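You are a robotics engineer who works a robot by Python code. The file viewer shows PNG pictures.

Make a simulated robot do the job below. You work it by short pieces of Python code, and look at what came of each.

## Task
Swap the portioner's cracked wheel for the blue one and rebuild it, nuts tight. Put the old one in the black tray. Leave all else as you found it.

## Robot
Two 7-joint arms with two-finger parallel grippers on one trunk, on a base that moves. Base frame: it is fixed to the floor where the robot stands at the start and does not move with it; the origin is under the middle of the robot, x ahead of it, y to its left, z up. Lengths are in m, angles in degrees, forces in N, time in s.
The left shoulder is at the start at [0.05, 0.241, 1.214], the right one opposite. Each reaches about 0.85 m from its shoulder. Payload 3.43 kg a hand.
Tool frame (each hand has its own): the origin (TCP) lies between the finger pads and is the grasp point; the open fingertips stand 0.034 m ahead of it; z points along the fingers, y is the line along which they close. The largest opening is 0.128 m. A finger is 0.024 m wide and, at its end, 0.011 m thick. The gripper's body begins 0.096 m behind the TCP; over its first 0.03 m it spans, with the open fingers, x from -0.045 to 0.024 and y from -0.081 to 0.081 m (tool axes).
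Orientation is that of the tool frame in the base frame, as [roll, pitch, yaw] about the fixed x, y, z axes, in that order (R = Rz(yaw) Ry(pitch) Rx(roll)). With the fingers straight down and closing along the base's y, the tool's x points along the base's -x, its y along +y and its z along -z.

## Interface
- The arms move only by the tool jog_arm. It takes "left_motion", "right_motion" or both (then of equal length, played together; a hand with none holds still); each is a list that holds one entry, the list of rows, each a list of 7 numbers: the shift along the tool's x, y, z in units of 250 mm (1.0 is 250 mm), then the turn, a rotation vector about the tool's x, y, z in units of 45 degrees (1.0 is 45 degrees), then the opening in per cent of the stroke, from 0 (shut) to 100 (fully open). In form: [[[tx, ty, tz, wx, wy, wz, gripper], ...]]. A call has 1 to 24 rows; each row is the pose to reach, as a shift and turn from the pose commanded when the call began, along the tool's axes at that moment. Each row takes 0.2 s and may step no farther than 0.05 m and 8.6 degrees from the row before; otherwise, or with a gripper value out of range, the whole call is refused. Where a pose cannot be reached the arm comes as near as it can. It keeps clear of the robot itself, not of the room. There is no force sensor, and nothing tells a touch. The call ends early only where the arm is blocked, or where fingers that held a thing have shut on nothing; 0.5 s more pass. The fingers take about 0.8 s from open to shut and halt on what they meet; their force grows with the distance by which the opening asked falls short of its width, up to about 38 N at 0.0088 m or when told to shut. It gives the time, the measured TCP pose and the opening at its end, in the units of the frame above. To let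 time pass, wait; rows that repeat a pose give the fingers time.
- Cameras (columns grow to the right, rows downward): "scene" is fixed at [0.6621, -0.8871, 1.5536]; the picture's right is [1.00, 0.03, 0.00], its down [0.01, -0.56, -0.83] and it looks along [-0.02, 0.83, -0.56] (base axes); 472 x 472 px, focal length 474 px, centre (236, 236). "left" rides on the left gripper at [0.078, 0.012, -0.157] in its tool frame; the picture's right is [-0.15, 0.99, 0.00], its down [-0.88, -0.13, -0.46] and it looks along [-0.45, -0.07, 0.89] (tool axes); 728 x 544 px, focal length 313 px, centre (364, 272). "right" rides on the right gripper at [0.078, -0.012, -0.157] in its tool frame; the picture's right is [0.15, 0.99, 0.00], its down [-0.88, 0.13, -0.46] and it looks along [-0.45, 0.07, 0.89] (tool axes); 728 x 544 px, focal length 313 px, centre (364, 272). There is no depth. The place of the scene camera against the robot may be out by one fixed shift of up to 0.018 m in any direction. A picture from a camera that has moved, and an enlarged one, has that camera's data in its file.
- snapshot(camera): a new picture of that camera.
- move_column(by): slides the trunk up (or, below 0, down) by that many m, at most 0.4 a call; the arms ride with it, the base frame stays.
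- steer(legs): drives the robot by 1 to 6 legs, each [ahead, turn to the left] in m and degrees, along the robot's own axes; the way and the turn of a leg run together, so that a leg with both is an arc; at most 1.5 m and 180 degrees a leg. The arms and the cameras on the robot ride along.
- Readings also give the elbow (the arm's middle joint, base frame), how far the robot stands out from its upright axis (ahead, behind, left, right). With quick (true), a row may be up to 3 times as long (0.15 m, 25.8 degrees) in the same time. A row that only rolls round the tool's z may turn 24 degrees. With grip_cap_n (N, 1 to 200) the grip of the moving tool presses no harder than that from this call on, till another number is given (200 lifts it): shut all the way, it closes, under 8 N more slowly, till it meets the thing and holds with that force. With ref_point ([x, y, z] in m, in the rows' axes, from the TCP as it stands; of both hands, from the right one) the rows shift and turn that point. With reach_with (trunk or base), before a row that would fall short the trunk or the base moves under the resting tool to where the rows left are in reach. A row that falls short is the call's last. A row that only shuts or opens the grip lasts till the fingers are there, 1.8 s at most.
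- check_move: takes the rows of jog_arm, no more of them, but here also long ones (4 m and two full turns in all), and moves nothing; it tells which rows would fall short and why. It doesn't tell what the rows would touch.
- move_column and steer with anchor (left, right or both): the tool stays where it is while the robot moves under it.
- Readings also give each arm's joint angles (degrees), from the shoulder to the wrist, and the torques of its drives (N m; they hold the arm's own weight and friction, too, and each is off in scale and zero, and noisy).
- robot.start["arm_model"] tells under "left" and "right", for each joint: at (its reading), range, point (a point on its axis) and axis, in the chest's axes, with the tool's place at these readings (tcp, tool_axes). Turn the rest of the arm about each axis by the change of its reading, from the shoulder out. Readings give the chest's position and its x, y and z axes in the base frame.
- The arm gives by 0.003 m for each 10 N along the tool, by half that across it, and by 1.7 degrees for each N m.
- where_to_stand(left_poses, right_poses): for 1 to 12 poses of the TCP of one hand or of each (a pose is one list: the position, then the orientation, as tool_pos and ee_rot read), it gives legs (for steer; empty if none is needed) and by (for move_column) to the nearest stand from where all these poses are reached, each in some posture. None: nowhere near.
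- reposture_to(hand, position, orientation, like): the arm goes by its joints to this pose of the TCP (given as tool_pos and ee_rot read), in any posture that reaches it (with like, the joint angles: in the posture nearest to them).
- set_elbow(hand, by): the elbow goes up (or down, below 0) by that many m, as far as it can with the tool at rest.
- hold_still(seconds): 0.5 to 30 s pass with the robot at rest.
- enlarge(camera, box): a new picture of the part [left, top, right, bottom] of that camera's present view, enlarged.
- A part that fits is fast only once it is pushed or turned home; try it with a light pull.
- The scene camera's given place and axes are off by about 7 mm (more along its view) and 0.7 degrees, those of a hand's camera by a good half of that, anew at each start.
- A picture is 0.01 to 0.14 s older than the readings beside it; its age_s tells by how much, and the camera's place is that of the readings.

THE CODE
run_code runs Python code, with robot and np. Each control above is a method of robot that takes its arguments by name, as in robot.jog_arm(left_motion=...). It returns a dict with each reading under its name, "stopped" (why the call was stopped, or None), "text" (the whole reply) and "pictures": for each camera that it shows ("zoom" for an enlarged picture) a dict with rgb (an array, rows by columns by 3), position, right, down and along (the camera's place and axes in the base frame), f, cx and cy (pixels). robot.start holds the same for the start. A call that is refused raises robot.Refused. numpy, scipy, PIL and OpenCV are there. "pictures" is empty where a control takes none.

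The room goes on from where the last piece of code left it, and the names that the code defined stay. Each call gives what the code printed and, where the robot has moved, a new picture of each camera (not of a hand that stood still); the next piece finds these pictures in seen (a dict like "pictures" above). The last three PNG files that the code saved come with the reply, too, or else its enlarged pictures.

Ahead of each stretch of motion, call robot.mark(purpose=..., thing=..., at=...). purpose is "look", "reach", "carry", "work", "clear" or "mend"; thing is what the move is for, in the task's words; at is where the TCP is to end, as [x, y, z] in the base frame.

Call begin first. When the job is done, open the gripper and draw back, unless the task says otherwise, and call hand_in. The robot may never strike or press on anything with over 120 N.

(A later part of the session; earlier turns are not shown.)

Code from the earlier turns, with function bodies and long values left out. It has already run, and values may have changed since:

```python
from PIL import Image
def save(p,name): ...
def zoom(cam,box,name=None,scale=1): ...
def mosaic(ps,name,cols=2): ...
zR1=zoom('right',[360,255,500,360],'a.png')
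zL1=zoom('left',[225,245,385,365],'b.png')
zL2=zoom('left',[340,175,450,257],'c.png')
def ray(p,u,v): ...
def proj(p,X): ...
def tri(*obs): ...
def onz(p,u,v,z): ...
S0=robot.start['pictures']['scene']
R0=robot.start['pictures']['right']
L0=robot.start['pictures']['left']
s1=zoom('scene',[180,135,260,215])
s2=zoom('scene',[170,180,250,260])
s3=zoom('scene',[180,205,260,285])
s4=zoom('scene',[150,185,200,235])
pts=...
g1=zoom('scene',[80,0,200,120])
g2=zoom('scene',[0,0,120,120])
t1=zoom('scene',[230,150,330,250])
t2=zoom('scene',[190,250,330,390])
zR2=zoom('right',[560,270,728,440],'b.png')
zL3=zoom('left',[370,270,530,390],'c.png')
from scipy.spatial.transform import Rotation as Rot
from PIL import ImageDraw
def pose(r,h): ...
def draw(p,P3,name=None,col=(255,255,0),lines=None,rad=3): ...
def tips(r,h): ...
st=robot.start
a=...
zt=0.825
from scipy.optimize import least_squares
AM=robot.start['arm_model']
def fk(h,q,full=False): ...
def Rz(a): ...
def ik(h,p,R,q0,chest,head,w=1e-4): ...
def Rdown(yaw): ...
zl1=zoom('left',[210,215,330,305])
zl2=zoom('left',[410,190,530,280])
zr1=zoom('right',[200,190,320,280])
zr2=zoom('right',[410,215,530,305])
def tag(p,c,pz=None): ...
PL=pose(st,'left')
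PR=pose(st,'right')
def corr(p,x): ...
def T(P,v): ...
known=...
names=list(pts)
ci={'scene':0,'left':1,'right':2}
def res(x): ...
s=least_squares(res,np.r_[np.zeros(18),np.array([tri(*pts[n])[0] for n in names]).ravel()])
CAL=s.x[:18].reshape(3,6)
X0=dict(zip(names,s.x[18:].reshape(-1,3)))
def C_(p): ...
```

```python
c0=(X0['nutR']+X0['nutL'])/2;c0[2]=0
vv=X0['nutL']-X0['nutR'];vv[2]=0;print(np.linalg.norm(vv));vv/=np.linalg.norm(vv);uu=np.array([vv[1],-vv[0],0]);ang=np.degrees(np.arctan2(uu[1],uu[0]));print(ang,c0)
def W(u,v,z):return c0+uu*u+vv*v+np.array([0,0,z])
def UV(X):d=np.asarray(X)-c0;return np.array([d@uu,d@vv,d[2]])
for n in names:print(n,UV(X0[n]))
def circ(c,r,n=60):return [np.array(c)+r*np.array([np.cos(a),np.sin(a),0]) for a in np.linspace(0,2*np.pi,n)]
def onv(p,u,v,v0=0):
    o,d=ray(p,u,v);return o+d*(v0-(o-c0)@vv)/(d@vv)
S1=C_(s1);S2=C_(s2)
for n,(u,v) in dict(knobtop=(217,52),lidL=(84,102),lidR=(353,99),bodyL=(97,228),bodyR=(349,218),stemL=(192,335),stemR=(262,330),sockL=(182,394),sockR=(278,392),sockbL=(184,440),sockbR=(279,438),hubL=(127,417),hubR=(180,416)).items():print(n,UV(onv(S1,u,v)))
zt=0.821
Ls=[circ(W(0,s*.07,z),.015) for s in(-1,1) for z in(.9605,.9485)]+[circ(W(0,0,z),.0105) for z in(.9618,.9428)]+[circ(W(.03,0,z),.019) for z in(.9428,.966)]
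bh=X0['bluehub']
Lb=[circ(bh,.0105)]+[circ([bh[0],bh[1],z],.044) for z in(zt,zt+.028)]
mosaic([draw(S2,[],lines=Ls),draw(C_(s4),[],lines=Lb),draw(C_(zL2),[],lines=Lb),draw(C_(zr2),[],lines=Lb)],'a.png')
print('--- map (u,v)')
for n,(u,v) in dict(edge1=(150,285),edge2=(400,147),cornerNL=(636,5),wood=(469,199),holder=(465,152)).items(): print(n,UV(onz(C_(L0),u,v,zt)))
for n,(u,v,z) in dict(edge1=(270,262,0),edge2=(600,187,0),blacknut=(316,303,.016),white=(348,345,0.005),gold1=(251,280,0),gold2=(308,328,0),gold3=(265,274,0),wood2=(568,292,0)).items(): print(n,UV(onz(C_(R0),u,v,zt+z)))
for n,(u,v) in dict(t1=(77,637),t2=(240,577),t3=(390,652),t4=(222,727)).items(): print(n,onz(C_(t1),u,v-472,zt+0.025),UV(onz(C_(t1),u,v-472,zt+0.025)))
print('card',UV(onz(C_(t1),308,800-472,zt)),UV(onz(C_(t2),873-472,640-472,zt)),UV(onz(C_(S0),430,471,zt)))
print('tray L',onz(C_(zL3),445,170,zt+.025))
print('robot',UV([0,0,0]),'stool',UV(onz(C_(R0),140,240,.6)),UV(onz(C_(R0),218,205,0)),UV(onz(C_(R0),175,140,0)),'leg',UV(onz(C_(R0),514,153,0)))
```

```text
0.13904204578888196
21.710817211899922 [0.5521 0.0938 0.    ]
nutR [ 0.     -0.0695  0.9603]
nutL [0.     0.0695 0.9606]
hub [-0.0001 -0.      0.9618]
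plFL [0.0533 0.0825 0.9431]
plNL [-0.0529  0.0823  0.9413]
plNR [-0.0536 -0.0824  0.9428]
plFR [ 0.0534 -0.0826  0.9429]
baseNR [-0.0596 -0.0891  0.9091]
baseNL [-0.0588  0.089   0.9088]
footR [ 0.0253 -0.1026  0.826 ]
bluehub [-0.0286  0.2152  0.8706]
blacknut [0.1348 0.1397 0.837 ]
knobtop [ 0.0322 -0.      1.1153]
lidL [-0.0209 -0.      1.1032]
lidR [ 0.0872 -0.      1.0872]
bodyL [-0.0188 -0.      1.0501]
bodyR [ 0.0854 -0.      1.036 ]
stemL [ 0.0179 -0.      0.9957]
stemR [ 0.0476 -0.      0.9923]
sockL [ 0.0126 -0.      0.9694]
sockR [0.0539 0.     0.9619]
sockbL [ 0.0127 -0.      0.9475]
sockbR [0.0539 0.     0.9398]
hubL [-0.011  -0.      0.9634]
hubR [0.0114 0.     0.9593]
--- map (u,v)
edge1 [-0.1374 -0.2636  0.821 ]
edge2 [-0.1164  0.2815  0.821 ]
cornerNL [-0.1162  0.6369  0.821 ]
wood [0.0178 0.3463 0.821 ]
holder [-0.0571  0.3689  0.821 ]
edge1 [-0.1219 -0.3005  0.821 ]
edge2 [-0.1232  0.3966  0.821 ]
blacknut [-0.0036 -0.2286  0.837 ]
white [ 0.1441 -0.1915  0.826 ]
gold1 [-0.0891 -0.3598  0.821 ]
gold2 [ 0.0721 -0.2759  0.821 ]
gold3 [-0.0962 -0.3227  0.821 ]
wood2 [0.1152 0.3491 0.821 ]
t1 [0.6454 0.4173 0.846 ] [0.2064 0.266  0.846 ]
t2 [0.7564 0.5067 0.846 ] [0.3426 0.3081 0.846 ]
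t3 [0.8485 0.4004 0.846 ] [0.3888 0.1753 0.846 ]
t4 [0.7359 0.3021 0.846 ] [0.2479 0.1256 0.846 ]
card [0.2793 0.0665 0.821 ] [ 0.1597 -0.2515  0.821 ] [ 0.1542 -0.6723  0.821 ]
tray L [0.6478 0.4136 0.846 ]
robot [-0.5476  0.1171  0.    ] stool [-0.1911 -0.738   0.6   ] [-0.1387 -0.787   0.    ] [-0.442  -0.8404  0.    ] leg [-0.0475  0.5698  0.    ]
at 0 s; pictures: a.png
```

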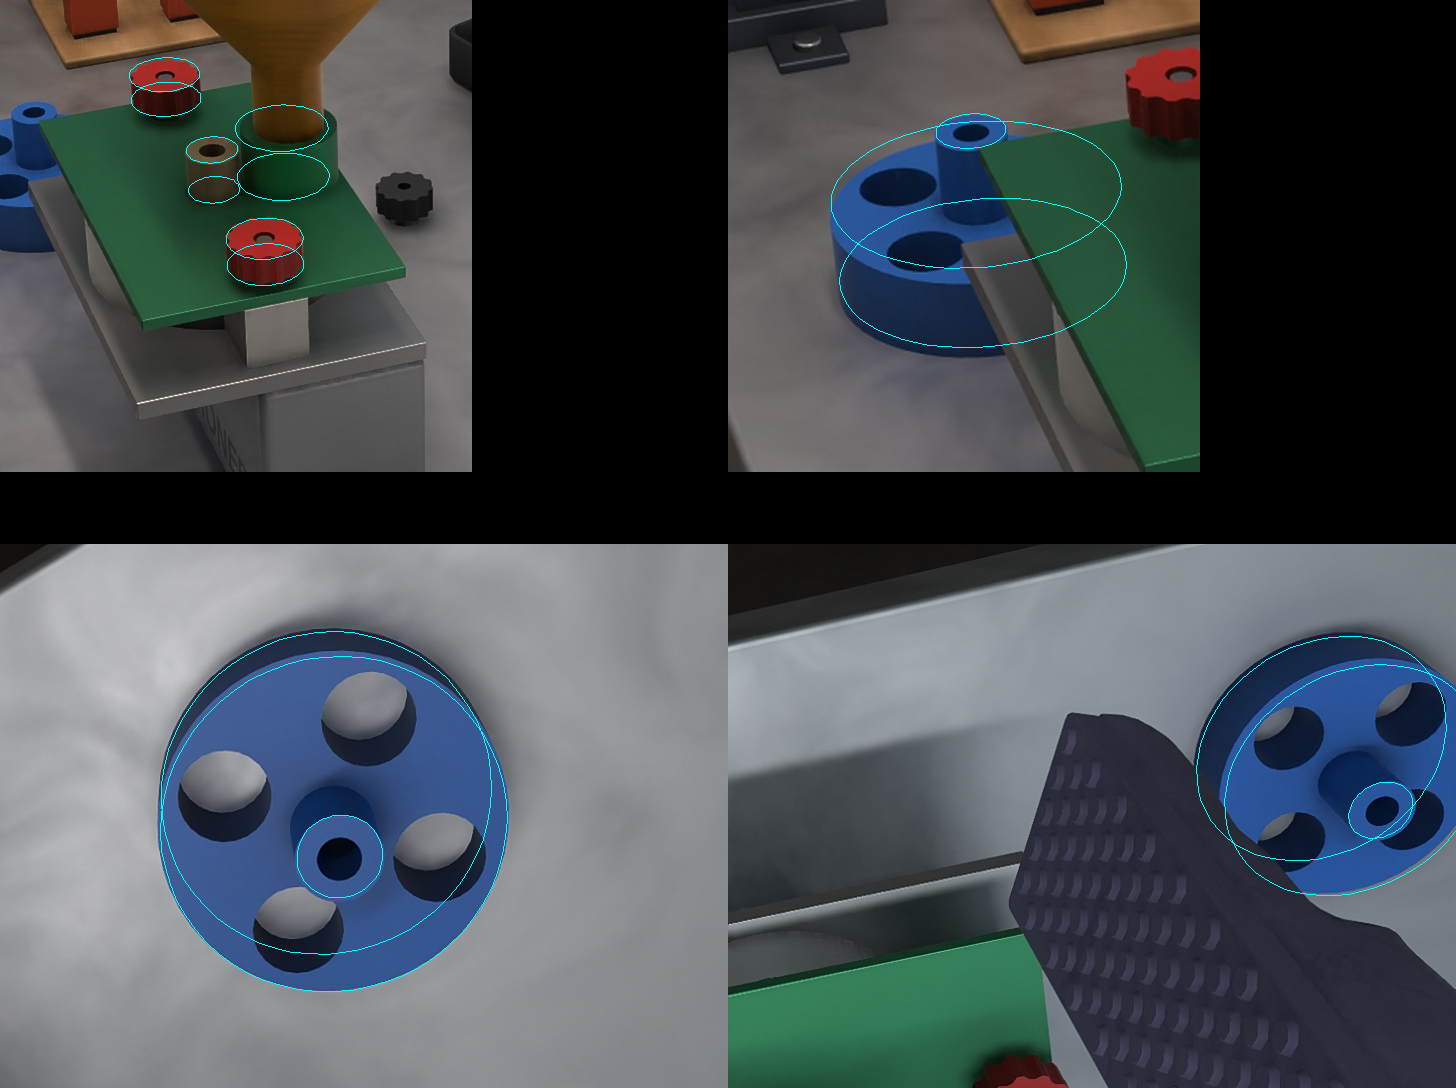

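```python
zt=0.819
a1=tag(zoom('scene',[0,150,320,470]),'scene');a2=tag(zoom('right',[300,0,580,210]),'right');a3=tag(zoom('left',[100,0,380,210]),'left');a4=tag(zoom('scene',[0,40,240,280]),'scene')
Ls=[[[x,-.25,z],[x,.25,z]] for x in(.2,.3) for z in(0.1,)]
mosaic([draw(C_(a),[],lines=Ls) for a in(a1,a2,a4,a3)],'a.png')
```

```text
at 0 s; pictures: a.png
```

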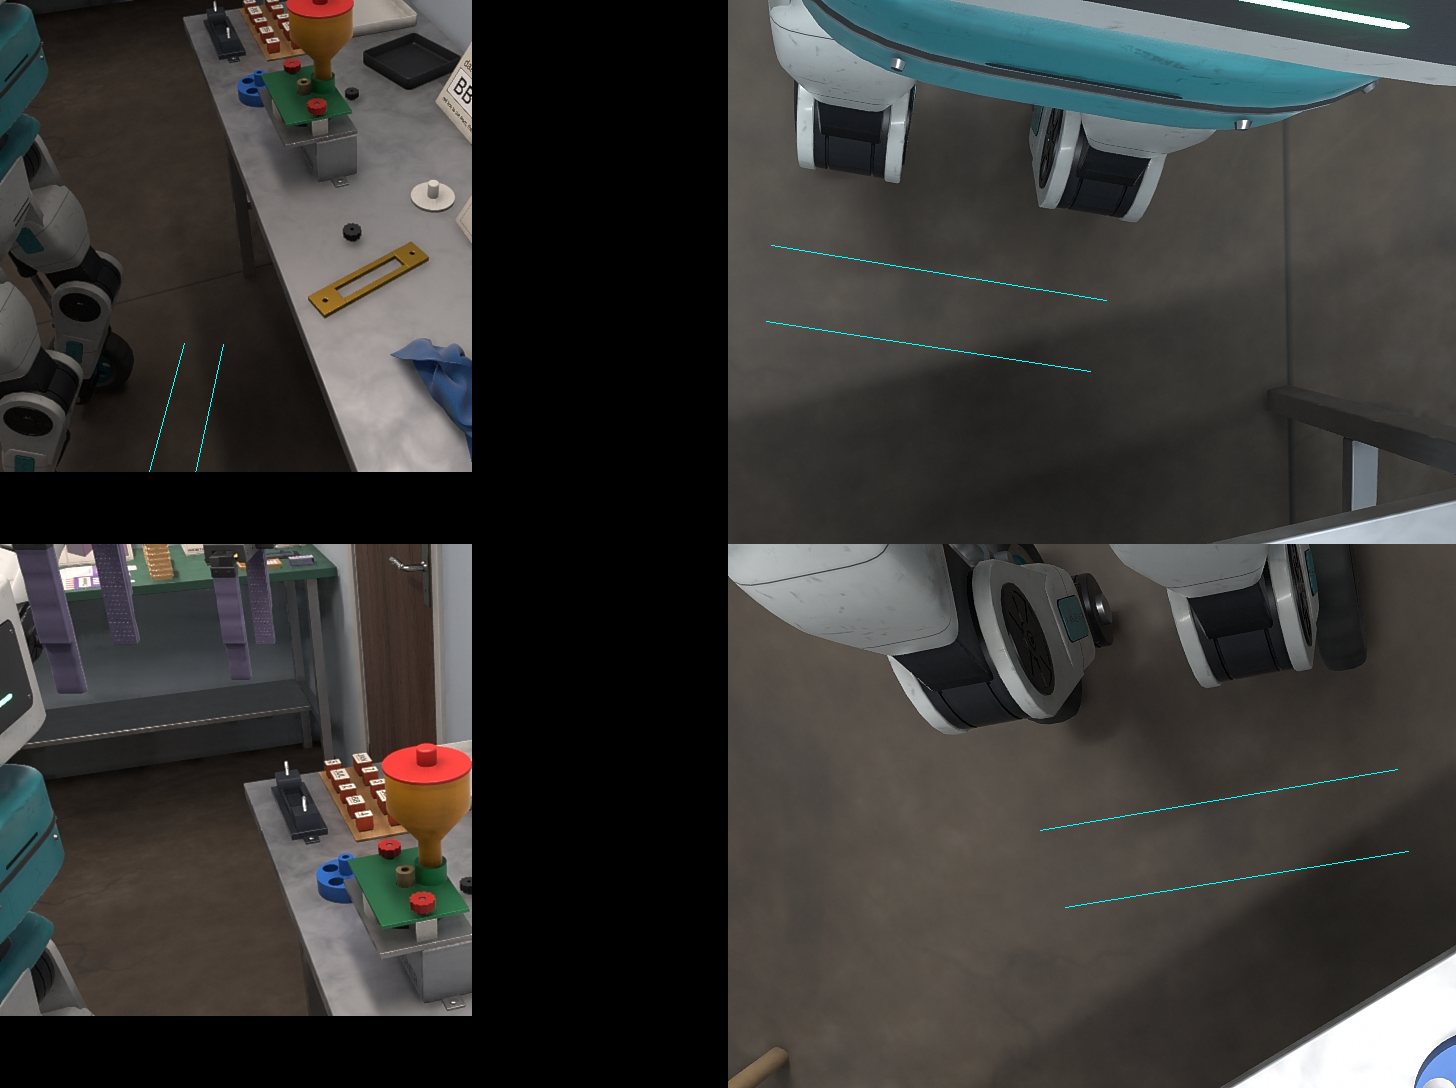

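```python
print(tri((C_(a2),1244-728,125),(C_(a4),55,836-544)),tri((C_(a2),1143-728,219),(C_(a3),1312-728,669-544)))
def Rside(az,pitch): # fingers point to azimuth az, pitch below the horizontal; camera underneath
    return Rz(az)@Rot.from_euler('y',-(90-pitch),degrees=True).as_matrix()@np.diag([-1.,1,-1])
def sim(h,q,seq,chest,head=0,n=12,verbose=True):
    t,R=fk(h,q);t=Rz(head)@t+chest;R=Rz(head)@R
    for name,p,Rn in seq:
        rv=Rot.from_matrix(Rn@R.T).as_rotvec();worst=0
        for s in np.linspace(0,1,n)[1:]:
            q,e,ea=ik(h,t+(np.array(p)-t)*s,Rot.from_rotvec(rv*s).as_matrix()@R,q,chest,head);worst=max(worst,e)
        t,R=np.array(p),Rn;P=fk(h,q,True)[2]@Rz(head).T+chest
        if verbose:print(name,np.round(q),round(worst,4),'elbow',P[3].round(2),'wrist',P[5].round(2))
    return q
ch=np.array([.15,0,1.213])
H=W(.033,0,1.066)
for az,pt in((35,25),(45,25),(55,25),(45,10)):
    Rg=Rside(az,pt);print(az,pt)
    sim('right',np.array(AM['right']['at']),[('pre',H-Rg[:,2]*.11,Rg),('grasp',H,Rg),('up',H+[0,0,.06],Rg),('park',[.47,-.17,1.13],Rside(az+10,pt))],ch)
sim('left',np.array(AM['left']['at']),[(n,p,Rdown(22)) for n,p in [('nutR',W(0,-.07,.98)),('nutL',W(0,.07,.98)),('put1',W(.07,.21,.857)),('put2',W(.07,.28,.857)),('plate',W(.175,-.02,.86)),('tray',[.745,.405,.885]),('blue',W(-.029,.215,.885)),('hub',W(0,0,1.05))]],ch)
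```

```text
(array([0.138 , 0.0777, 1.0127]), array([0.0006, 0.0006])) (array([0.1274, 0.1877, 0.4384]), array([0.0034, 0.0034]))
35 25
pre [ 169.  -15. -127.  143. -153.   46.  -10.] 0.0153 elbow [ 0.27 -0.14  1.5 ] wrist [ 0.33 -0.05  1.22]
grasp [ 148.  -21. -138.  127. -163.   51.  -13.] 0.0098 elbow [ 0.36 -0.12  1.45] wrist [ 0.41 -0.02  1.17]
up [ 159.  -15. -134.  127. -159.   40.  -16.] 0.0 elbow [ 0.32 -0.15  1.48] wrist [ 0.41 -0.02  1.23]
park [  29.   25.   24.  143.  -89.  114. -171.] 0.0411 elbow [ 0.35 -0.38  0.98] wrist [ 0.39 -0.35  1.28]
45 25
pre [ 143.   15. -130.  143. -163.   44.  -47.] 0.02 elbow [ 0.39 -0.31  1.45] wrist [ 0.38 -0.1   1.23]
grasp [ 100.   19. -109.  127. -163.   58.  -84.] 0.0141 elbow [ 0.5  -0.32  1.26] wrist [ 0.43 -0.05  1.17]
up [ 109.   20. -104.  128. -150.   55.  -87.] 0.0 elbow [ 0.48 -0.33  1.31] wrist [ 0.43 -0.05  1.23]
park [  30.   25.   23.  143.  -85.  114. -171.] 0.0298 elbow [ 0.35 -0.38  0.98] wrist [ 0.39 -0.35  1.28]
55 25
pre [ 124.   39. -122.  143. -163.   35.  -80.] 0.0066 elbow [ 0.42 -0.42  1.34] wrist [ 0.41 -0.15  1.22]
grasp [ 100.   25. -109.  125. -163.   42.  -92.] 0.0011 elbow [ 0.49 -0.36  1.26] wrist [ 0.46 -0.07  1.17]
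up [ 111.   26. -107.  126. -150.   39.  -94.] 0.0 elbow [ 0.47 -0.36  1.31] wrist [ 0.46 -0.07  1.23]
park [  31.   25.   22.  143.  -81.  114. -171.] 0.0268 elbow [ 0.36 -0.38  0.98] wrist [ 0.39 -0.35  1.28]
45 10
pre [   6.   21.  -39.  143. -163.   49. -171.] 0.0494 elbow [ 0.25 -0.34  0.92] wrist [ 0.38 -0.14  1.1 ]
grasp [  19.    9.  -43.  127. -163.   53. -171.] 0.0194 elbow [ 0.31 -0.28  0.93] wrist [ 0.44 -0.08  1.11]
up [  25.    2.  -40.  130. -163.   66. -171.] 0.0079 elbow [ 0.34 -0.24  0.94] wrist [ 0.44 -0.08  1.17]
park [  51.  109.  -72.  143. -163.  -26. -120.] 0.0281 elbow [ 0.14 -0.54  1.27] wrist [ 0.37 -0.39  1.16]
nutR [-65. 146.  63. 116. 103. -56.  97.] 0.0512 elbow [0.45 0.4  1.32] wrist [0.54 0.13 1.22]
nutL [-63. 141.  60. 121. 102. -70.  96.] 0.0448 elbow [0.43 0.42 1.32] wrist [0.53 0.16 1.22]
put1 [-65. 125.  34. 114.  90. -52.  74.] 0.0 elbow [0.38 0.49 1.28] wrist [0.54 0.31 1.09]
put2 [-58. 111.  27. 115.  87. -56.  63.] 0.0 elbow [0.31 0.53 1.26] wrist [0.51 0.38 1.09]
plate [-65. 146.  39.  98. 107. -36.  72.] 0.0844 elbow [0.45 0.4  1.31] wrist [0.62 0.24 1.13]
tray [-65. 146.  19.  69. 139. -45.  26.] 0.0749 elbow [0.44 0.41 1.31] wrist [0.69 0.41 1.14]
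blue [-43. 146.   6. 136.  84. -28.  98.] 0.0162 elbow [0.39 0.41 1.39] wrist [0.45 0.28 1.12]
hub [-65. 146.  75. 112. 109. -79.  96.] 0.0103 elbow [0.44 0.4  1.32] wrist [0.54 0.12 1.29]
at 0 s; pictures: none, as the robot has not moved
```

```python
def axes_at(h,q):
    m=AM[h];R=np.eye(3);A=[]
    for i in range(7):
        a=np.array(m['axis'][i]);a=a/np.linalg.norm(a);A.append(R@a)
        R=R@Rot.from_rotvec(a*np.radians(q[i]-m['at'][i])).as_matrix()
    return np.array(A)
for h in('left','right'):
    t,R,P=fk(h,np.zeros(7),True);print(h);print(np.c_[axes_at(h,np.zeros(7)),P].round(3));print(t.round(3));print(R.round(3))
```

```text
left
[[ 0.    -1.     0.     0.05   0.177  0.   ]
 [ 1.     0.    -0.     0.05   0.241  0.   ]
 [ 0.     0.     1.     0.05   0.241 -0.093]
 [-0.    -1.     0.     0.07   0.241 -0.31 ]
 [ 0.     0.     1.     0.05   0.241 -0.406]
 [-0.    -1.     0.     0.05   0.241 -0.61 ]
 [ 0.    -0.     1.     0.05   0.241 -0.665]]
[ 0.05   0.241 -0.846]
[[-1.  0. -0.]
 [ 0.  1.  0.]
 [ 0.  0. -1.]]
right
[[ 0.    -1.     0.     0.05  -0.177  0.   ]
 [-1.     0.    -0.     0.05  -0.241  0.   ]
 [ 0.    -0.    -1.     0.05  -0.241 -0.093]
 [-0.    -1.    -0.     0.07  -0.241 -0.31 ]
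 [ 0.     0.    -1.     0.05  -0.241 -0.406]
 [-0.    -1.    -0.     0.05  -0.241 -0.61 ]
 [ 0.     0.    -1.     0.05  -0.241 -0.665]]
[ 0.05  -0.241 -0.846]
[[-1.  0.  0.]
 [ 0.  1.  0.]
 [-0.  0. -1.]]
at 0 s; pictures: none, as the robot has not moved
```

```python
D0=np.diag([-1.,1,-1]);RG=np.array(AM['left']['range'])
def Ry(a):return Rot.from_euler('y',a,degrees=True).as_matrix()
def wrap(a):return (np.asarray(a)+180)%360-180
q4s=np.linspace(8,170,3000);ww=np.array([np.array([.02,0,-.31])+Ry(-a)@np.array([-.02,0,-.30]) for a in q4s]);dd=np.linalg.norm(ww,axis=1)
def allik(h,p,R,chest,head=0,sws=range(0,360,5)):
    s=1 if h=='left' else -1;C=Rz(head);pc=C.T@(np.array(p)-chest);Rc=C.T@R
    w=pc-Rc[:,2]*.236-np.array([.05,s*.2412,0]);d=np.linalg.norm(w)
    if d>dd[0]:return []
    q4=np.interp(-d,-dd,q4s);w0=np.array([.02,0,-.31])+Ry(-q4)@np.array([-.02,0,-.30]);w0/=np.linalg.norm(w0)
    e0=np.array([.02,0,-.31]);e0=e0-w0*(e0@w0);e0/=np.linalg.norm(e0);B0=np.c_[w0,e0,np.cross(w0,e0)]
    n=w/d;dn=np.array([0,0,-1.]);dn=dn-n*(dn@n);dn/=np.linalg.norm(dn);out=[]
    for sw in sws:
        e=dn*np.cos(np.radians(sw))+s*np.cross(n,dn)*np.sin(np.radians(sw))
        Ru=np.c_[n,e,np.cross(n,e)]@B0.T
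        a,b,c=Rot.from_matrix(Ru).as_euler('YXZ',degrees=True)
        x,y,z=Rot.from_matrix((Ru@Ry(-q4)).T@Rc@D0).as_euler('ZYZ',degrees=True)
        for i,(a1,b1,c1) in enumerate(((a,b,c),(a+180,180-b,c+180))):
            for j,(x1,y1,z1) in enumerate(((x,y,z),(x+180,-y,z+180))):
                out.append((sw,i,j,wrap([-a1,s*b1,s*c1,q4,s*x1,-y1,s*z1])))
    return out
def marg(q,n=7):return min((q-RG[:,0])[:n].min(),(RG[:,1]-q)[:n].min())
def summ(h,name,p,R,chest,head=0,n=7):
    o=allik(h,p,R,chest,head);txt=name
    for i in(0,1):
        for j in(0,1):
            g=[(marg(q,n),sw,q) for sw,a,b,q in o if a==i and b==j and marg(q,n)>2]
            if g:
                b=max(g,key=lambda x:x[0]);txt+=f"\n    sh{i} wr{j} sw {min(x[1] for x in g)}-{max(x[1] for x in g)} ({len(g)}) best {b[1]} {np.round(b[2])}"
    print(txt)
LP=[('nutR',W(0,-.07,.98)),('nutL',W(0,.07,.98)),('put1',W(.07,.21,.857)),('plate',W(.175,-.02,.86)),('tray',[.745,.405,.885]),('blue',W(-.029,.215,.885)),('hub',W(0,0,1.05))]
for ch in(np.array([.15,0,1.213]),):
    for n,p in LP:summ('left',n,p,Rdown(22),ch,n=6)
    for az,pt,fl in((55,25,0),(70,25,0),(55,25,180),(70,10,180)):
        Rg=Rside(az,pt)@Rz(fl);summ('right',f'H{az},{pt},{fl}',H,Rg,ch);summ('right','  pre',H-Rg[:,2]*.1,Rg,ch)
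```

```text
nutR
    sh0 wr0 sw 60-155 (20) best 110 [ 106.   16. -108.   97.  104.  -75.   99.]
    sh0 wr1 sw 60-155 (20) best 110 [ 106.   16. -108.   97.  -76.   75.  -81.]
nutL
    sh0 wr0 sw 65-140 (16) best 90 [ 90.  45. -90. 121.  90. -90.  98.]
    sh0 wr1 sw 65-140 (16) best 90 [ 90.  45. -90. 121. -90.  90. -82.]
    sh1 wr0 sw 115-120 (2) best 115 [-62. 141.  58. 121. 103. -68.  95.]
    sh1 wr1 sw 115-120 (2) best 115 [-62. 141.  58. 121. -77.  68. -85.]
put1
    sh0 wr0 sw 50-120 (15) best 85 [ 52.  66. -68. 114.  71. -84.  68.]
    sh0 wr1 sw 50-120 (15) best 85 [  52.   66.  -68.  114. -109.   84. -112.]
    sh1 wr0 sw 125-145 (5) best 140 [-56. 138.  17. 114. 100. -38.  72.]
    sh1 wr1 sw 125-145 (5) best 140 [ -56.  138.   17.  114.  -80.   38. -108.]
plate
    sh0 wr0 sw 0-355 (34) best 100 [  84.   19. -103.   62.   92.  -74.   65.]
    sh0 wr1 sw 20-340 (27) best 100 [  84.   19. -103.   62.  -88.   74. -115.]
tray
    sh0 wr0 sw 0-355 (57) best 105 [  86.   39. -105.   46.  100.  -76.   29.]
    sh0 wr1 sw 20-340 (50) best 105 [  86.   39. -105.   46.  -80.   76. -151.]
blue
    sh0 wr0 sw 55-110 (12) best 65 [  12.   59.  -24.  136.   62. -105.   74.]
    sh0 wr1 sw 55-110 (12) best 65 [  12.   59.  -24.  136. -118.  105. -106.]
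    sh1 wr0 sw 115-145 (7) best 120 [-54. 120.  26. 136.  78. -56.  91.]
    sh1 wr1 sw 115-145 (7) best 120 [ -54.  120.   26.  136. -102.   56.  -89.]
hub
    sh0 wr0 sw 70-155 (18) best 115 [ 120.   28. -111.  109.  114.  -76.   95.]
    sh0 wr1 sw 70-155 (18) best 115 [ 120.   28. -111.  109.  -66.   76.  -85.]
H55,25,0
    sh0 wr0 sw 0-355 (35) best 10 [ 22.  -4. -36. 125.  23. -80.  -4.]
    sh0 wr1 sw 0-160 (17) best 55 [  52.   22.  -64.  125. -151.   61. -145.]
  pre
H70,25,0
    sh0 wr0 sw 0-355 (32) best 20 [ 30.   5. -34. 119.  48. -75. -12.]
    sh0 wr1 sw 0-355 (24) best 90 [  85.   33.  -94.  119. -132.   26. -141.]
  pre
    sh0 wr0 sw 0-355 (30) best 0 [  24.   -5.  -11.  132.   51. -101.  -20.]
    sh0 wr1 sw 0-355 (20) best 90 [  89.   52.  -90.  132. -112.   27. -157.]
    sh1 wr0 sw 110-130 (5) best 120 [-54. 138.  49. 132. -11.  -7. 115.]
    sh1 wr1 sw 110-130 (4) best 115 [ -58.  135.   54.  132. -158.    8. -100.]
H55,25,180
    sh0 wr0 sw 0-355 (30) best 50 [  48.   20.  -60.  125.   29.  -63. -150.]
    sh0 wr1 sw 0-160 (22) best 55 [  52.   22.  -64.  125. -151.   61.   35.]
  pre
H70,10,180
    sh0 wr0 sw 0-355 (28) best 75 [  63.   36.  -81.  119.   30.  -17. -142.]
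    sh0 wr1 sw 0-355 (30) best 15 [  19.    6.  -30.  119. -126.   58.  -26.]
  pre
    sh0 wr0 sw 0-355 (26) best 0 [  8.  -1.  -8. 132.  62. -81. 144.]
    sh0 wr1 sw 0-355 (29) best 0 [   8.   -1.   -8.  132. -118.   81.  -36.]
    sh1 wr0 sw 125-130 (2) best 130 [-59. 143.  33. 132. -70. -35. -17.]
    sh1 wr1 sw 125-130 (2) best 130 [-59. 143.  33. 132. 110.  35. 163.]
at 0 s; pictures: none, as the robot has not moved
```

```python
LOG=[st]
def brief(r):
    print('stopped',r['stopped'],'t',r['t'],'base',r.get('robot x, y, heading'),'chest',r.get('chest position'))
    for h in('left','right'):
        print(' ',h,r[h+'_tool_pos'],r[h+'_ee_rot'],r[h+'_opening'],r[h+'_joint angles'],r[h+'_joint torques'])
robot.mark(purpose='reach',thing='hopper',at=H.tolist())
r=robot.steer(legs=[[0.135,0]]);LOG.append(r);print(r['text'])
for h in('left','right'):
    t,R=pose(r,h);p=robot.snapshot(camera=h)['pictures'][h]
    print(h,R.T@(p['position']-t),R.T@p['right'],R.T@p['down'],R.T@p['along'])
```

```text
t: 1.8
left_tool_pos: [0.4941, 0.2542, 1.2037]
left_ee_rot: [180.0, -0.1, -179.9]
left_opening: 0.128
left_joint angles: [-18.8, 134.2, 44.4, 109.8, 134.7, -90.4, 44.6]
left_joint torques: [6.72, 4.26, 3.74, -2.66, 0.01, -0.02, 0.0]
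left_elbow: [0.2708, 0.4536, 1.4221]
right_tool_pos: [0.434, -0.0553, 1.2973]
right_ee_rot: [179.9, 0.0, -179.9]
right_opening: 0.1282
right_joint angles: [125.6, 18.6, -69.1, 93.8, -50.0, 115.2, -88.8]
right_joint torques: [10.63, 0.59, 4.57, -2.68, -0.05, -0.09, -0.09]
right_elbow: [0.4279, -0.3212, 1.3942]
trunk travel left (down, up): [-0.385, 0.016]
robot x, y, heading: [0.1304, 0.001, 0.2]
stands out: [0.408, 0.28, 0.528, 0.388]
chest position: [0.1334, -0.0015, 1.2133]
chest axes: [[1.0, 0.0014, 0.0004], [-0.0014, 1.0, 0.0], [-0.0004, 0.0, 1.0]]
left [ 0.078   0.0097 -0.1564] [-0.145   0.9894  0.0001] [-0.8793 -0.1288 -0.4585] [-0.4537 -0.0666  0.8887]
right [ 0.0779 -0.0111 -0.1572] [0.1458 0.9894 0.0021] [-0.8802  0.1308 -0.4562] [-0.4516  0.0647  0.8899]
at 2 s; pictures: scene, right, left
```

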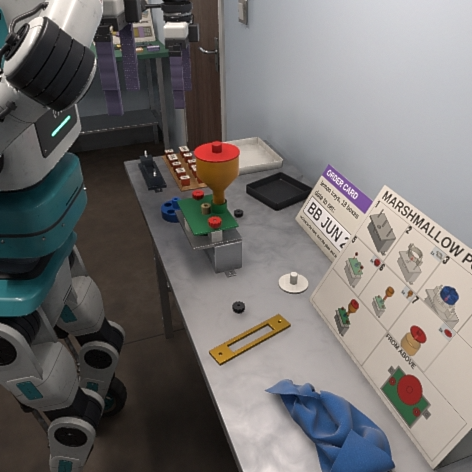

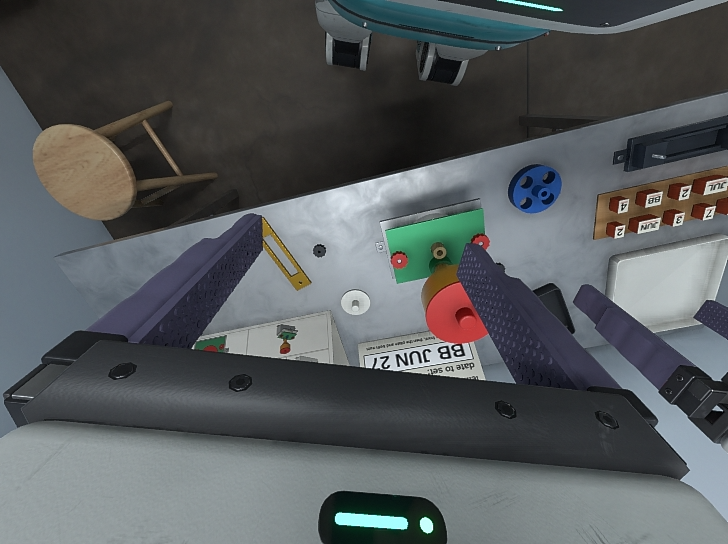

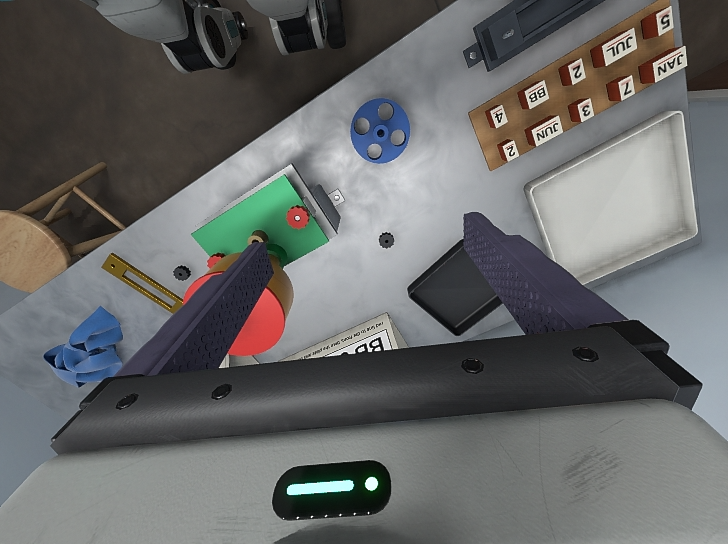

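```python
r1=r
for h in('left','right'):print(h,seen[h]['position'],seen[h]['position']-st['pictures'][h]['position'])
def Z(cam,box,name=None):
    p=zoom(cam,[int(round(b)) for b in box],name);p['cam']=cam;p['k']=len(LOG)-1;return p
def snap(cam):
    p=robot.snapshot(camera=cam)['pictures'][cam];p['cam']=cam;p['k']=len(LOG)-1;return p
def Zat(cam,X,half,name=None):
    p=snap(cam);u,v=proj(C_(p),X);H_,W_=p['rgb'].shape[:2];hv=half*H_/W_
    u=np.clip(u,half,W_-half);v=np.clip(v,hv,H_-hv)
    return Z(cam,[u-half,v-hv,u+half,v+hv],name)
b1=Z('right',[360,215,530,345]);b2=Z('left',[170,165,350,300]);b3=Z('right',[190,290,350,410]);b4=Z('left',[400,225,560,345])
Lh=[circ(W(.033,0,1.0955),.051),circ(W(.033,0,1.115),.011),circ(W(.033,0,1.043),.0495)]
mosaic([draw(C_(b1),X0.values(),lines=Lh),draw(C_(b2),X0.values(),lines=Lh),dict(rgb=b3['rgb'][::-1,::-1]),b4],'a.png')
def rows_for(P0,way):
    t0,R0_=P0
    return [list(map(float,np.r_[R0_.T@(np.array(p)-t0)/.25,np.degrees(Rot.from_matrix(R0_.T@R).as_rotvec())/45,g])) for p,R,g in way]
for az,pt in((70,25),(60,25),(80,28)):
    Rg=Rside(az,pt)
    way=[(H-Rg[:,2]*.11,Rg,100),(H,Rg,100),(H+[0,0,.05],Rg,100),([.47,-.17,1.12],Rside(75,pt),100)]
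    print(az,pt,robot.check_move(right_motion=[rows_for(pose(r,'right'),way)])['text'])
```

```text
left [0.4164 0.2638 1.3602] [0.1323 0.     0.0003]
right [ 0.3561 -0.0668  1.4545] [ 0.134   0.0001 -0.0006]
70 25 right hand would fall short: row 4 (row 4: joint 3, 5 at its end (1 is at the shoulder); short by 0.13 m and 3.0 degrees; another posture of the arm reaches the last pose; with reach_with the robot looks for a place from which the rows are in reach)
60 25 right hand would fall short: row 4 (row 4: joint 7 at its end (1 is at the shoulder); short by 0.137 m and 7.0 degrees; another posture of the arm reaches the last pose; with reach_with the robot looks for a place from which the rows are in reach)
80 28 right hand would fall short: row 1, 2, 3, 4 (row 1: joint 7 at its end (1 is at the shoulder); short by 0.028 m and 12.0 degrees; another posture of the arm reaches the last pose; with reach_with the robot looks for a place from which the rows are in reach)
at 2 s; pictures: scene, a.png
```

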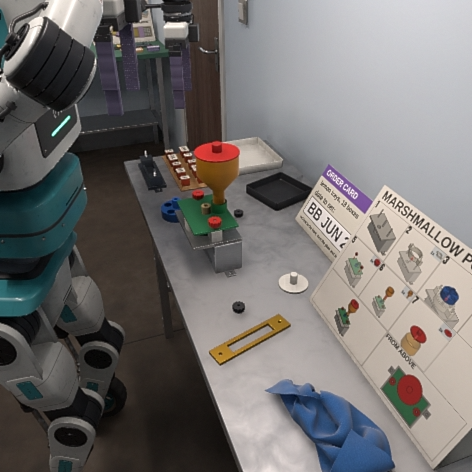

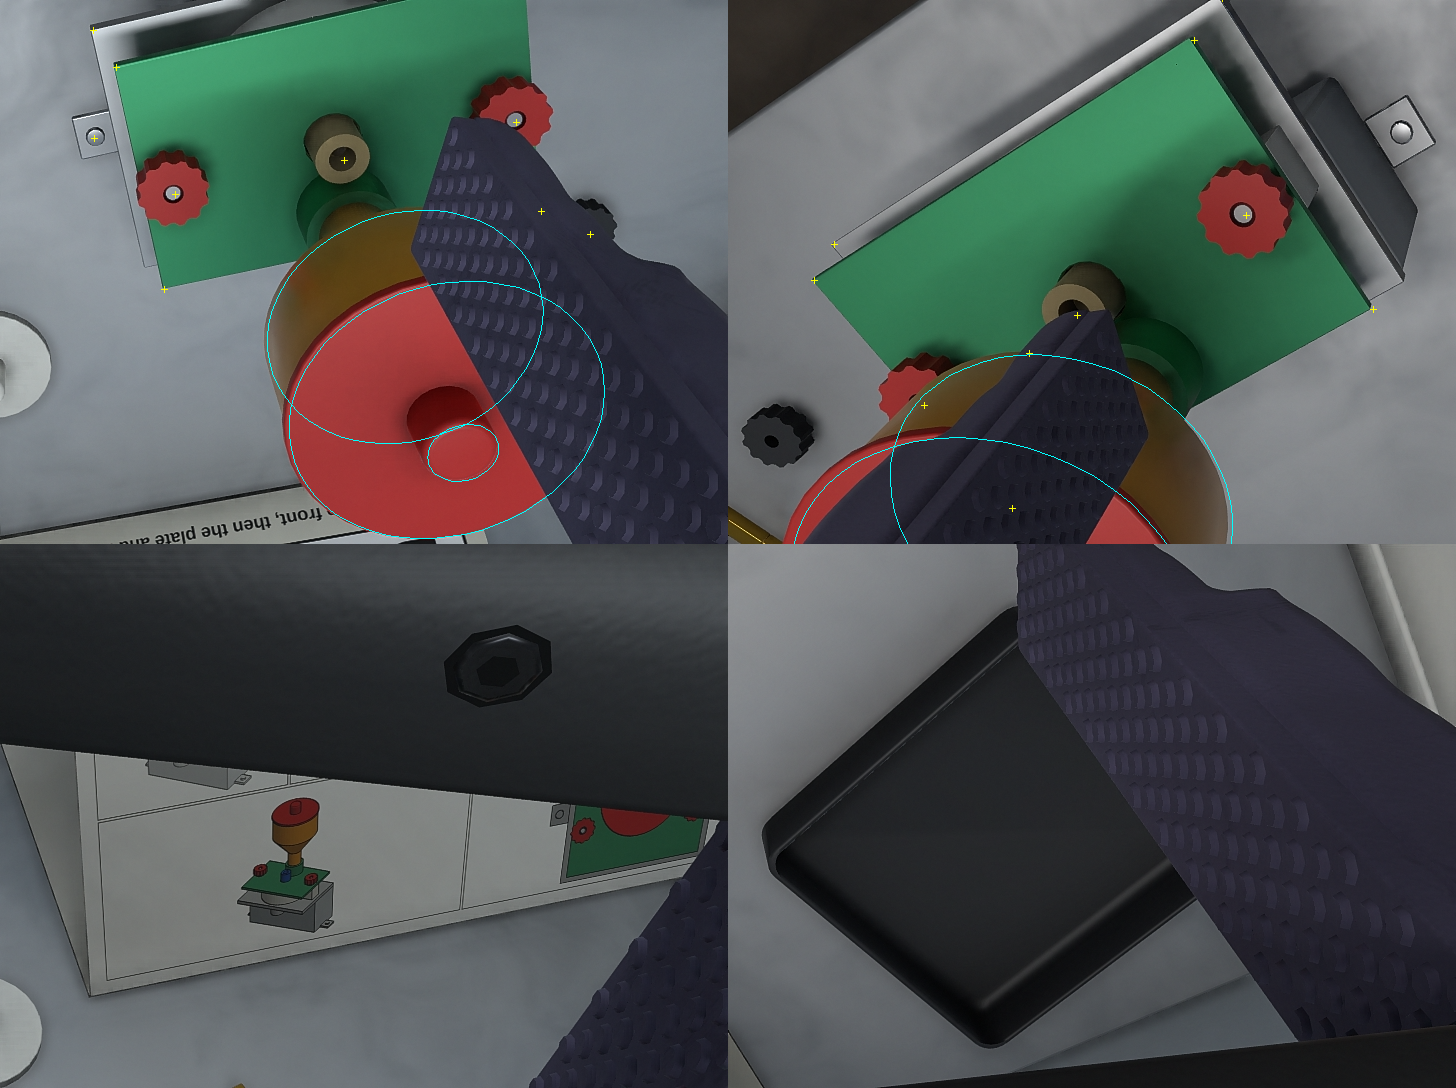

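```python
ch=np.array([.133,0,1.213]);H=W(.033,0,1.063)
Rg=Rside(66,20);Hpre=H-Rg[:,2]*.105
summ('right','grasp',H,Rg,ch);summ('right','park',[.44,-.19,1.12],Rside(85,20),ch);summ('right','park75',[.44,-.19,1.12],Rside(78,20),ch)
def jpath(h,q0,q1,n=11):
    return np.array([fk(h,q0+(q1-q0)*s)[0]+ch for s in np.linspace(0,1,n)])
q0=np.array(r['right_joint angles'])
for sw,i,j,q in allik('right',Hpre,Rg,ch,sws=range(10,110,15)):
    if i==0 and marg(q)>0:
        P=jpath('right',q0,q);print(sw,j,q.round(),'len',np.linalg.norm(np.diff(P,axis=0),axis=1).sum().round(3),P[3].round(2),P[5].round(2),P[8].round(2))
print(Hpre,np.linalg.norm(Hpre-r['right_tool_pos']))
```

```text
grasp
    sh0 wr0 sw 0-355 (33) best 20 [ 27.   6. -34. 118.  45. -66. -13.]
    sh0 wr1 sw 0-355 (23) best 75 [  68.   32.  -80.  118. -139.   32. -147.]
park
    sh0 wr0 sw 10-195 (18) best 25 [   8.   33.   27.  130.  116. -100.  -35.]
    sh0 wr1 sw 10-215 (22) best 25 [  8.  33.  27. 130. -64. 100. 145.]
    sh1 wr0 sw 75-155 (10) best 85 [ 122.  101. -121.  130.  149.  -58.  -72.]
    sh1 wr1 sw 75-155 (17) best 85 [ 122.  101. -121.  130.  -31.   58.  108.]
park75
    sh0 wr0 sw 10-190 (18) best 15 [   9.   24.   33.  135.  110. -105.  -28.]
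    sh0 wr1 sw 10-220 (24) best 15 [  9.  24.  33. 135. -70. 105. 152.]
    sh1 wr0 sw 65-155 (13) best 70 [ 147.  113. -138.  135.  134.  -61.  -55.]
    sh1 wr1 sw 65-155 (19) best 70 [ 147.  113. -138.  135.  -46.   61.  125.]
10 0 [ 20.   5. -15. 134.  54. -85. -17.] len 1.015 [0.29 0.09 1.41] [0.41 0.06 1.52] [0.62 0.03 1.32]
10 1 [  20.    5.  -15.  134. -126.   85.  163.] len 0.303 [0.46 0.01 1.2 ] [0.47 0.05 1.16] [0.5  0.06 1.14]
25 0 [ 24.  18. -22. 134.  58. -74.  -9.] len 0.936 [0.31 0.08 1.39] [0.41 0.06 1.5 ] [0.61 0.03 1.32]
25 1 [  24.   18.  -22.  134. -122.   74.  171.] len 0.279 [0.47 0.01 1.2 ] [0.48 0.04 1.16] [0.52 0.05 1.12]
40 0 [ 31.  30. -32. 134.  60. -62.  -1.] len 0.855 [0.32 0.07 1.37] [0.4  0.06 1.47] [0.6  0.03 1.31]
55 0 [ 41.  41. -44. 134.  61. -50.   7.] len 0.771 [0.33 0.05 1.35] [0.4  0.06 1.44] [0.58 0.04 1.31]
70 0 [ 57.  49. -61. 134.  59. -37.  18.] len 0.679 [0.33 0.05 1.33] [0.38 0.07 1.4 ] [0.55 0.05 1.3 ]
70 1 [  57.   49.  -61.  134. -121.   37. -162.] len 0.274 [ 0.52 -0.01  1.21] [0.55 0.01 1.16] [0.57 0.02 1.11]
85 0 [ 77.  53. -84. 134.  51. -26.  33.] len 0.572 [0.35 0.04 1.3 ] [0.37 0.07 1.35] [0.52 0.07 1.27]
85 1 [  77.   53.  -84.  134. -129.   26. -147.] len 0.317 [ 0.54 -0.02  1.21] [ 0.59 -0.01  1.16] [0.59 0.01 1.11]
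100 0 [ 100.   52. -108.  134.   29.  -17.   63.] len 0.44 [0.37 0.03 1.26] [0.38 0.07 1.27] [0.49 0.08 1.22]
100 1 [ 100.   52. -108.  134. -151.   17. -117.] len 0.391 [ 0.58 -0.03  1.22] [ 0.64 -0.02  1.18] [ 0.62 -0.    1.13]
[0.5426 0.0158 1.0989] 0.2371025126709913
at 2 s; pictures: none, as the robot has not moved
```

```python
def interp(P0,way,dmax=.03,amax=6):
    out=[];t,R=P0
    for p,Rn,g in way:
        p=np.array(p,float);rv=Rot.from_matrix(Rn@R.T).as_rotvec()
        n=int(max(1,np.ceil(np.linalg.norm(p-t)/dmax),np.ceil(np.degrees(np.linalg.norm(rv))/amax)))
        out+=[(t+(p-t)*k/n,Rot.from_rotvec(rv*k/n).as_matrix()@R,g) for k in range(1,n+1)];t,R=p,Rn
    return out
for az,pt,fl in((62,22,0),(66,15,0)):
  Rg=Rside(az,pt)@Rz(fl)
  for pk,paz in(([.50,-.17,1.12],65),([.50,-.25,1.12],60),([.50,-.30,1.10],55),([.55,-.35,1.10],30),([.52,-.15,1.30],55),([.48,-.2,1.25],60),([.62,-.2,1.33],30),([.58,-.4,1.08],15)):
    way=[(H-Rg[:,2]*.11,Rg,100),(H,Rg,100),(H+[0,0,.05],Rg,100),(pk,Rside(paz,pt)@Rz(fl),100),(H+[0,0,.05],Rg,100),(H,Rg,100)]
    print(az,pt,pk,paz,robot.check_move(right_motion=[rows_for(pose(r,'right'),way)])['text'][:170])
```

```text
62 22 [0.5, -0.17, 1.12] 65 right hand would fall short: row 4, 5 (row 4: joint 7 at its end (1 is at the shoulder); short by 0.105 m and 1.0 degrees; another posture of the arm reaches the last pos
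62 22 [0.5, -0.25, 1.12] 60 right hand would fall short: row 4, 5 (row 4: joint 7 at its end (1 is at the shoulder); short by 0.164 m and 1.0 degrees; another posture of the arm reaches the last pos
62 22 [0.5, -0.3, 1.1] 55 right hand would fall short: row 4, 5 (row 4: joint 7 at its end (1 is at the shoulder); short by 0.194 m and 3.0 degrees; another posture of the arm reaches the last pos
62 22 [0.55, -0.35, 1.1] 30 every row is in reach
62 22 [0.52, -0.15, 1.3] 55 every row is in reach
62 22 [0.48, -0.2, 1.25] 60 right hand would fall short: row 4 (row 4: joint 7 at its end (1 is at the shoulder); short by 0.118 m and 1.0 degrees; another posture of the arm reaches the last pose; 
62 22 [0.62, -0.2, 1.33] 30 every row is in reach
62 22 [0.58, -0.4, 1.08] 15 every row is in reach
66 15 [0.5, -0.17, 1.12] 65 right hand would fall short: row 4, 5 (row 4: joint 3 at its end (1 is at the shoulder); short by 0.09 m and 0.0 degrees; another posture of the arm reaches the last pose
66 15 [0.5, -0.25, 1.12] 60 right hand would fall short: row 4, 5 (row 4: joint 3 at its end (1 is at the shoulder); short by 0.157 m and 2.0 degrees; another posture of the arm reaches the last pos
66 15 [0.5, -0.3, 1.1] 55 right hand would fall short: row 4, 5 (row 4: joint 3 at its end (1 is at the shoulder); short by 0.195 m and 5.0 degrees; another posture of the arm reaches the last pos
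66 15 [0.55, -0.35, 1.1] 30 every row is in reach
66 15 [0.52, -0.15, 1.3] 55 every row is in reach
66 15 [0.48, -0.2, 1.25] 60 right hand would fall short: row 4, 5 (row 4: joint 4, 7 at its end (1 is at the shoulder); short by 0.143 m and 2.0 degrees; another posture of the arm reaches the last 
66 15 [0.62, -0.2, 1.33] 30 every row is in reach
66 15 [0.58, -0.4, 1.08] 15 every row is in reach
at 2 s; pictures: scene
```

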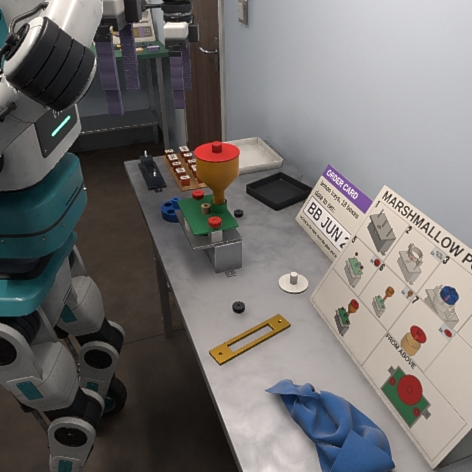

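```python
cmd={'right':(np.array([.4335,-.0555,1.297]),Rdown(0.03)),'left':(np.array([.4937,.253,1.203]),Rdown(0.08))}
grip={'right':100.,'left':100.}
CMDLOG=[None,dict(cmd)]
def slerp(A,B,s):return Rot.from_rotvec(Rot.from_matrix(B@A.T).as_rotvec()*s).as_matrix()@A
def plan(h,way,blend=.03,step=.045,astep=8.0,acc=.4,end=.25):
    """way: list of (pos,R or None,grip or None). Flowing rows through them with rounded corners."""
    P=[cmd[h][0]];Rs=[cmd[h][1]];G=[grip[h]]
    for p,R,g in way:
        P.append(np.array(p,float));Rs.append(Rs[-1] if R is None else R);G.append(G[-1] if g is None else g)
    n=len(P)-1;L=[np.linalg.norm(P[i+1]-P[i]) for i in range(n)];N=120;D=[]
    for i in range(n):
        for s in np.arange(N)/N: D.append([P[i]+(P[i+1]-P[i])*s,slerp(Rs[i],Rs[i+1],s),G[i]+(G[i+1]-G[i])*s])
    D.append([P[-1],Rs[-1],G[-1]])
    bl=blend if np.iterable(blend) else [blend]*n
    for i in range(1,n):
        if min(L[i-1],L[i])<1e-6:continue
        a=int(N*min(.5,bl[i-1]/L[i-1]));b=int(N*min(.5,bl[i-1]/L[i]))
        if a<1 or b<1:continue
        A=D[i*N-a][0].copy();B=D[i*N+b][0].copy()
        for k in range(-a,b+1):
            s=.5+.5*(k/a if k<0 else k/b);D[i*N+k][0]=(1-s)**2*A+2*s*(1-s)*P[i]+s*s*B
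    c=np.r_[0,np.cumsum([max(np.linalg.norm(D[k+1][0]-D[k][0])/step,np.degrees(Rot.from_matrix(D[k+1][1]@D[k][1].T).magnitude())/astep,1e-6) for k in range(len(D)-1)])]
    m=1
    while True:
        k=np.arange(m);v=np.minimum(1,np.minimum(acc*(k+1),end+acc*(m-1-k)))
        if v.sum()>=c[-1]:break
        m+=1
    out=[]
    for x in np.cumsum(v)/v.sum()*c[-1]:
        f=np.interp(x,c,np.arange(len(D)));k=min(int(f),len(D)-2);s=f-k
        out.append((D[k][0]*(1-s)+D[k+1][0]*s,slerp(D[k][1],D[k+1][1],s),float(np.clip(D[k][2]*(1-s)+D[k+1][2]*s,0,100))))
    return out
def show(r,h):
    t,R=pose(r,h);e=(t-cmd[h][0])*1000;ea=np.degrees(Rot.from_matrix(R@cmd[h][1].T).as_rotvec())
    print(f"[{len(LOG)-1}] t={r['t']} {h} pos {t} err mm {e.round(1)} deg {ea.round(1)} open {r[h+'_opening']} q {r[h+'_joint angles']} tq {r[h+'_joint torques']} chest {r['chest position'][2]} stopped {r['stopped']}")
def run(h,rows,**kw):
    for i in range(0,len(rows),24):
        part=rows[i:i+24]
        r=robot.jog_arm(**{h+'_motion':[rows_for(cmd[h],part)]},**kw)
        cmd[h]=(np.array(part[-1][0]),part[-1][1]);grip[h]=part[-1][2];LOG.append(r);CMDLOG.append(dict(cmd));show(r,h)
        if r['stopped']:print(r['text']);raise RuntimeError('stopped')
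    return r
def setgrip(h,g,**kw):return run(h,[(cmd[h][0],cmd[h][1],g)],**kw)
Rg=Rside(62,22);Hpre=H-Rg[:,2]*.10
rows=plan('right',[(Hpre,Rg,100),(H,Rg,100)],blend=.04)
print(len(rows),robot.check_move(right_motion=[rows_for(cmd['right'],rows)])['text'])
robot.mark(purpose='reach',thing='hopper',at=H.tolist())
r=run('right',rows);print(r['text'])
```

```text
16 every row is in reach
[2] t=5.5 right pos [0.5842 0.1065 1.0622] err mm [ 1.4  0.5 -0.8] deg [ 0.2 -0.1  0.2] open 0.1282 q [70.8, 31.4, -82.5, 119.9, -145.9, 36.5, -136.1] tq [12.13, -1.05, 6.85, 2.45, -0.59, -0.74, -0.04] chest 1.2138 stopped None
t: 5.5
left_tool_pos: [0.4956, 0.2535, 1.203]
left_ee_rot: [180.0, -0.1, -179.9]
left_opening: 0.128
left_joint angles: [-18.8, 134.2, 44.4, 109.7, 134.7, -90.4, 44.6]
left_joint torques: [6.43, 4.06, 3.77, -2.72, 0.03, -0.06, -0.03]
left_elbow: [0.2708, 0.4536, 1.4221]
right_tool_pos: [0.5842, 0.1065, 1.0622]
right_ee_rot: [180.0, 68.2, -117.8]
right_opening: 0.1282
right_joint angles: [70.8, 31.4, -82.5, 119.9, -145.9, 36.5, -136.1]
right_joint torques: [12.13, -1.05, 6.85, 2.45, -0.59, -0.74, -0.04]
right_elbow: [0.4478, -0.3846, 1.1221]
right joints allow a turn about the tool's z of: [220.0, -70.0]
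trunk travel left (down, up): [-0.385, 0.016]
robot x, y, heading: [0.1307, 0.001, 0.2]
stands out: [0.533, 0.28, 0.528, 0.446]
chest position: [0.1342, -0.0007, 1.2138]
chest axes: [[1.0, 0.0014, 0.0], [-0.0014, 1.0, 0.0], [0.0, 0.0, 1.0]]
at 5 s; pictures: scene, right
```

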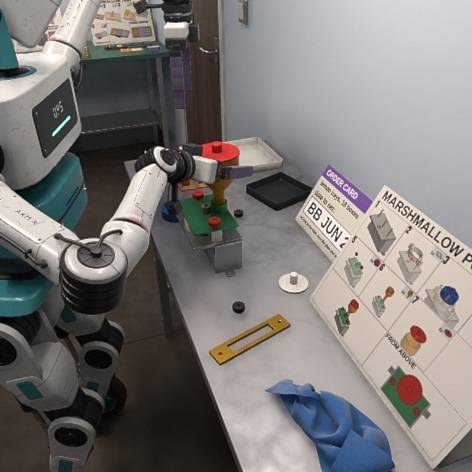

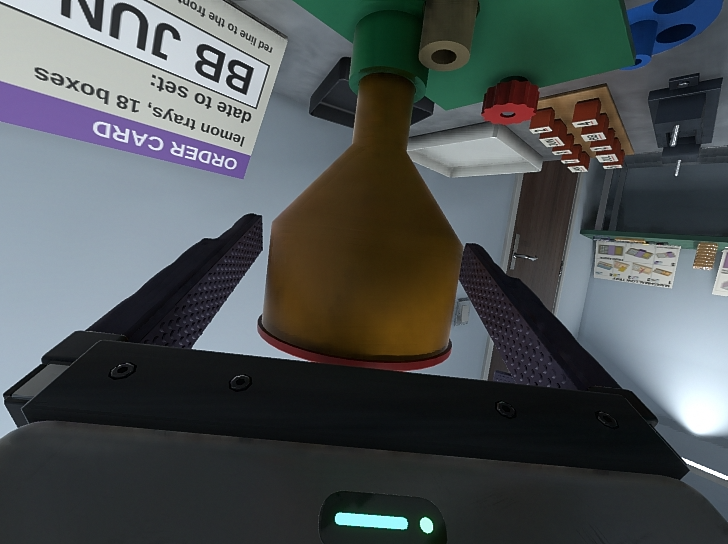

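```python
h1=snap('right');h2=Z('right',[320,0,560,180]);h3=Z('scene',[175,130,265,220]);h4=Z('left',[140,215,340,365])
Lh=[circ(W(.033,0,1.092),.052),circ(W(.033,0,1.043),.0495),circ(W(.033,0,.9655),.0195)]
mosaic([draw(C_(h1),X0.values(),lines=Lh),h2,h3,h4],'a.png')
# hopper centring in the tool frame from its silhouette and the fingertips
t,R=pose(r,'right');p=C_(h1)
def ytool(p,u,v,t,R,z):
    o,d=ray(p,u,v);o=R.T@(o-t);d=R.T@d;return o+d*(z-o[2])/d[2]
print([ytool(p,u,v,t,R,.034) for u,v in((262.5,250),(460,274.5))],[ytool(p,u,v,t,R,0) for u,v in((267.5,268),(459,293))])
```

```text
[array([-0.0102, -0.0635,  0.034 ]), array([-0.0095,  0.0671,  0.034 ])] [array([-0.0042, -0.0512,  0.    ]), array([-0.0049,  0.0555,  0.    ])]
at 5 s; pictures: a.png
```

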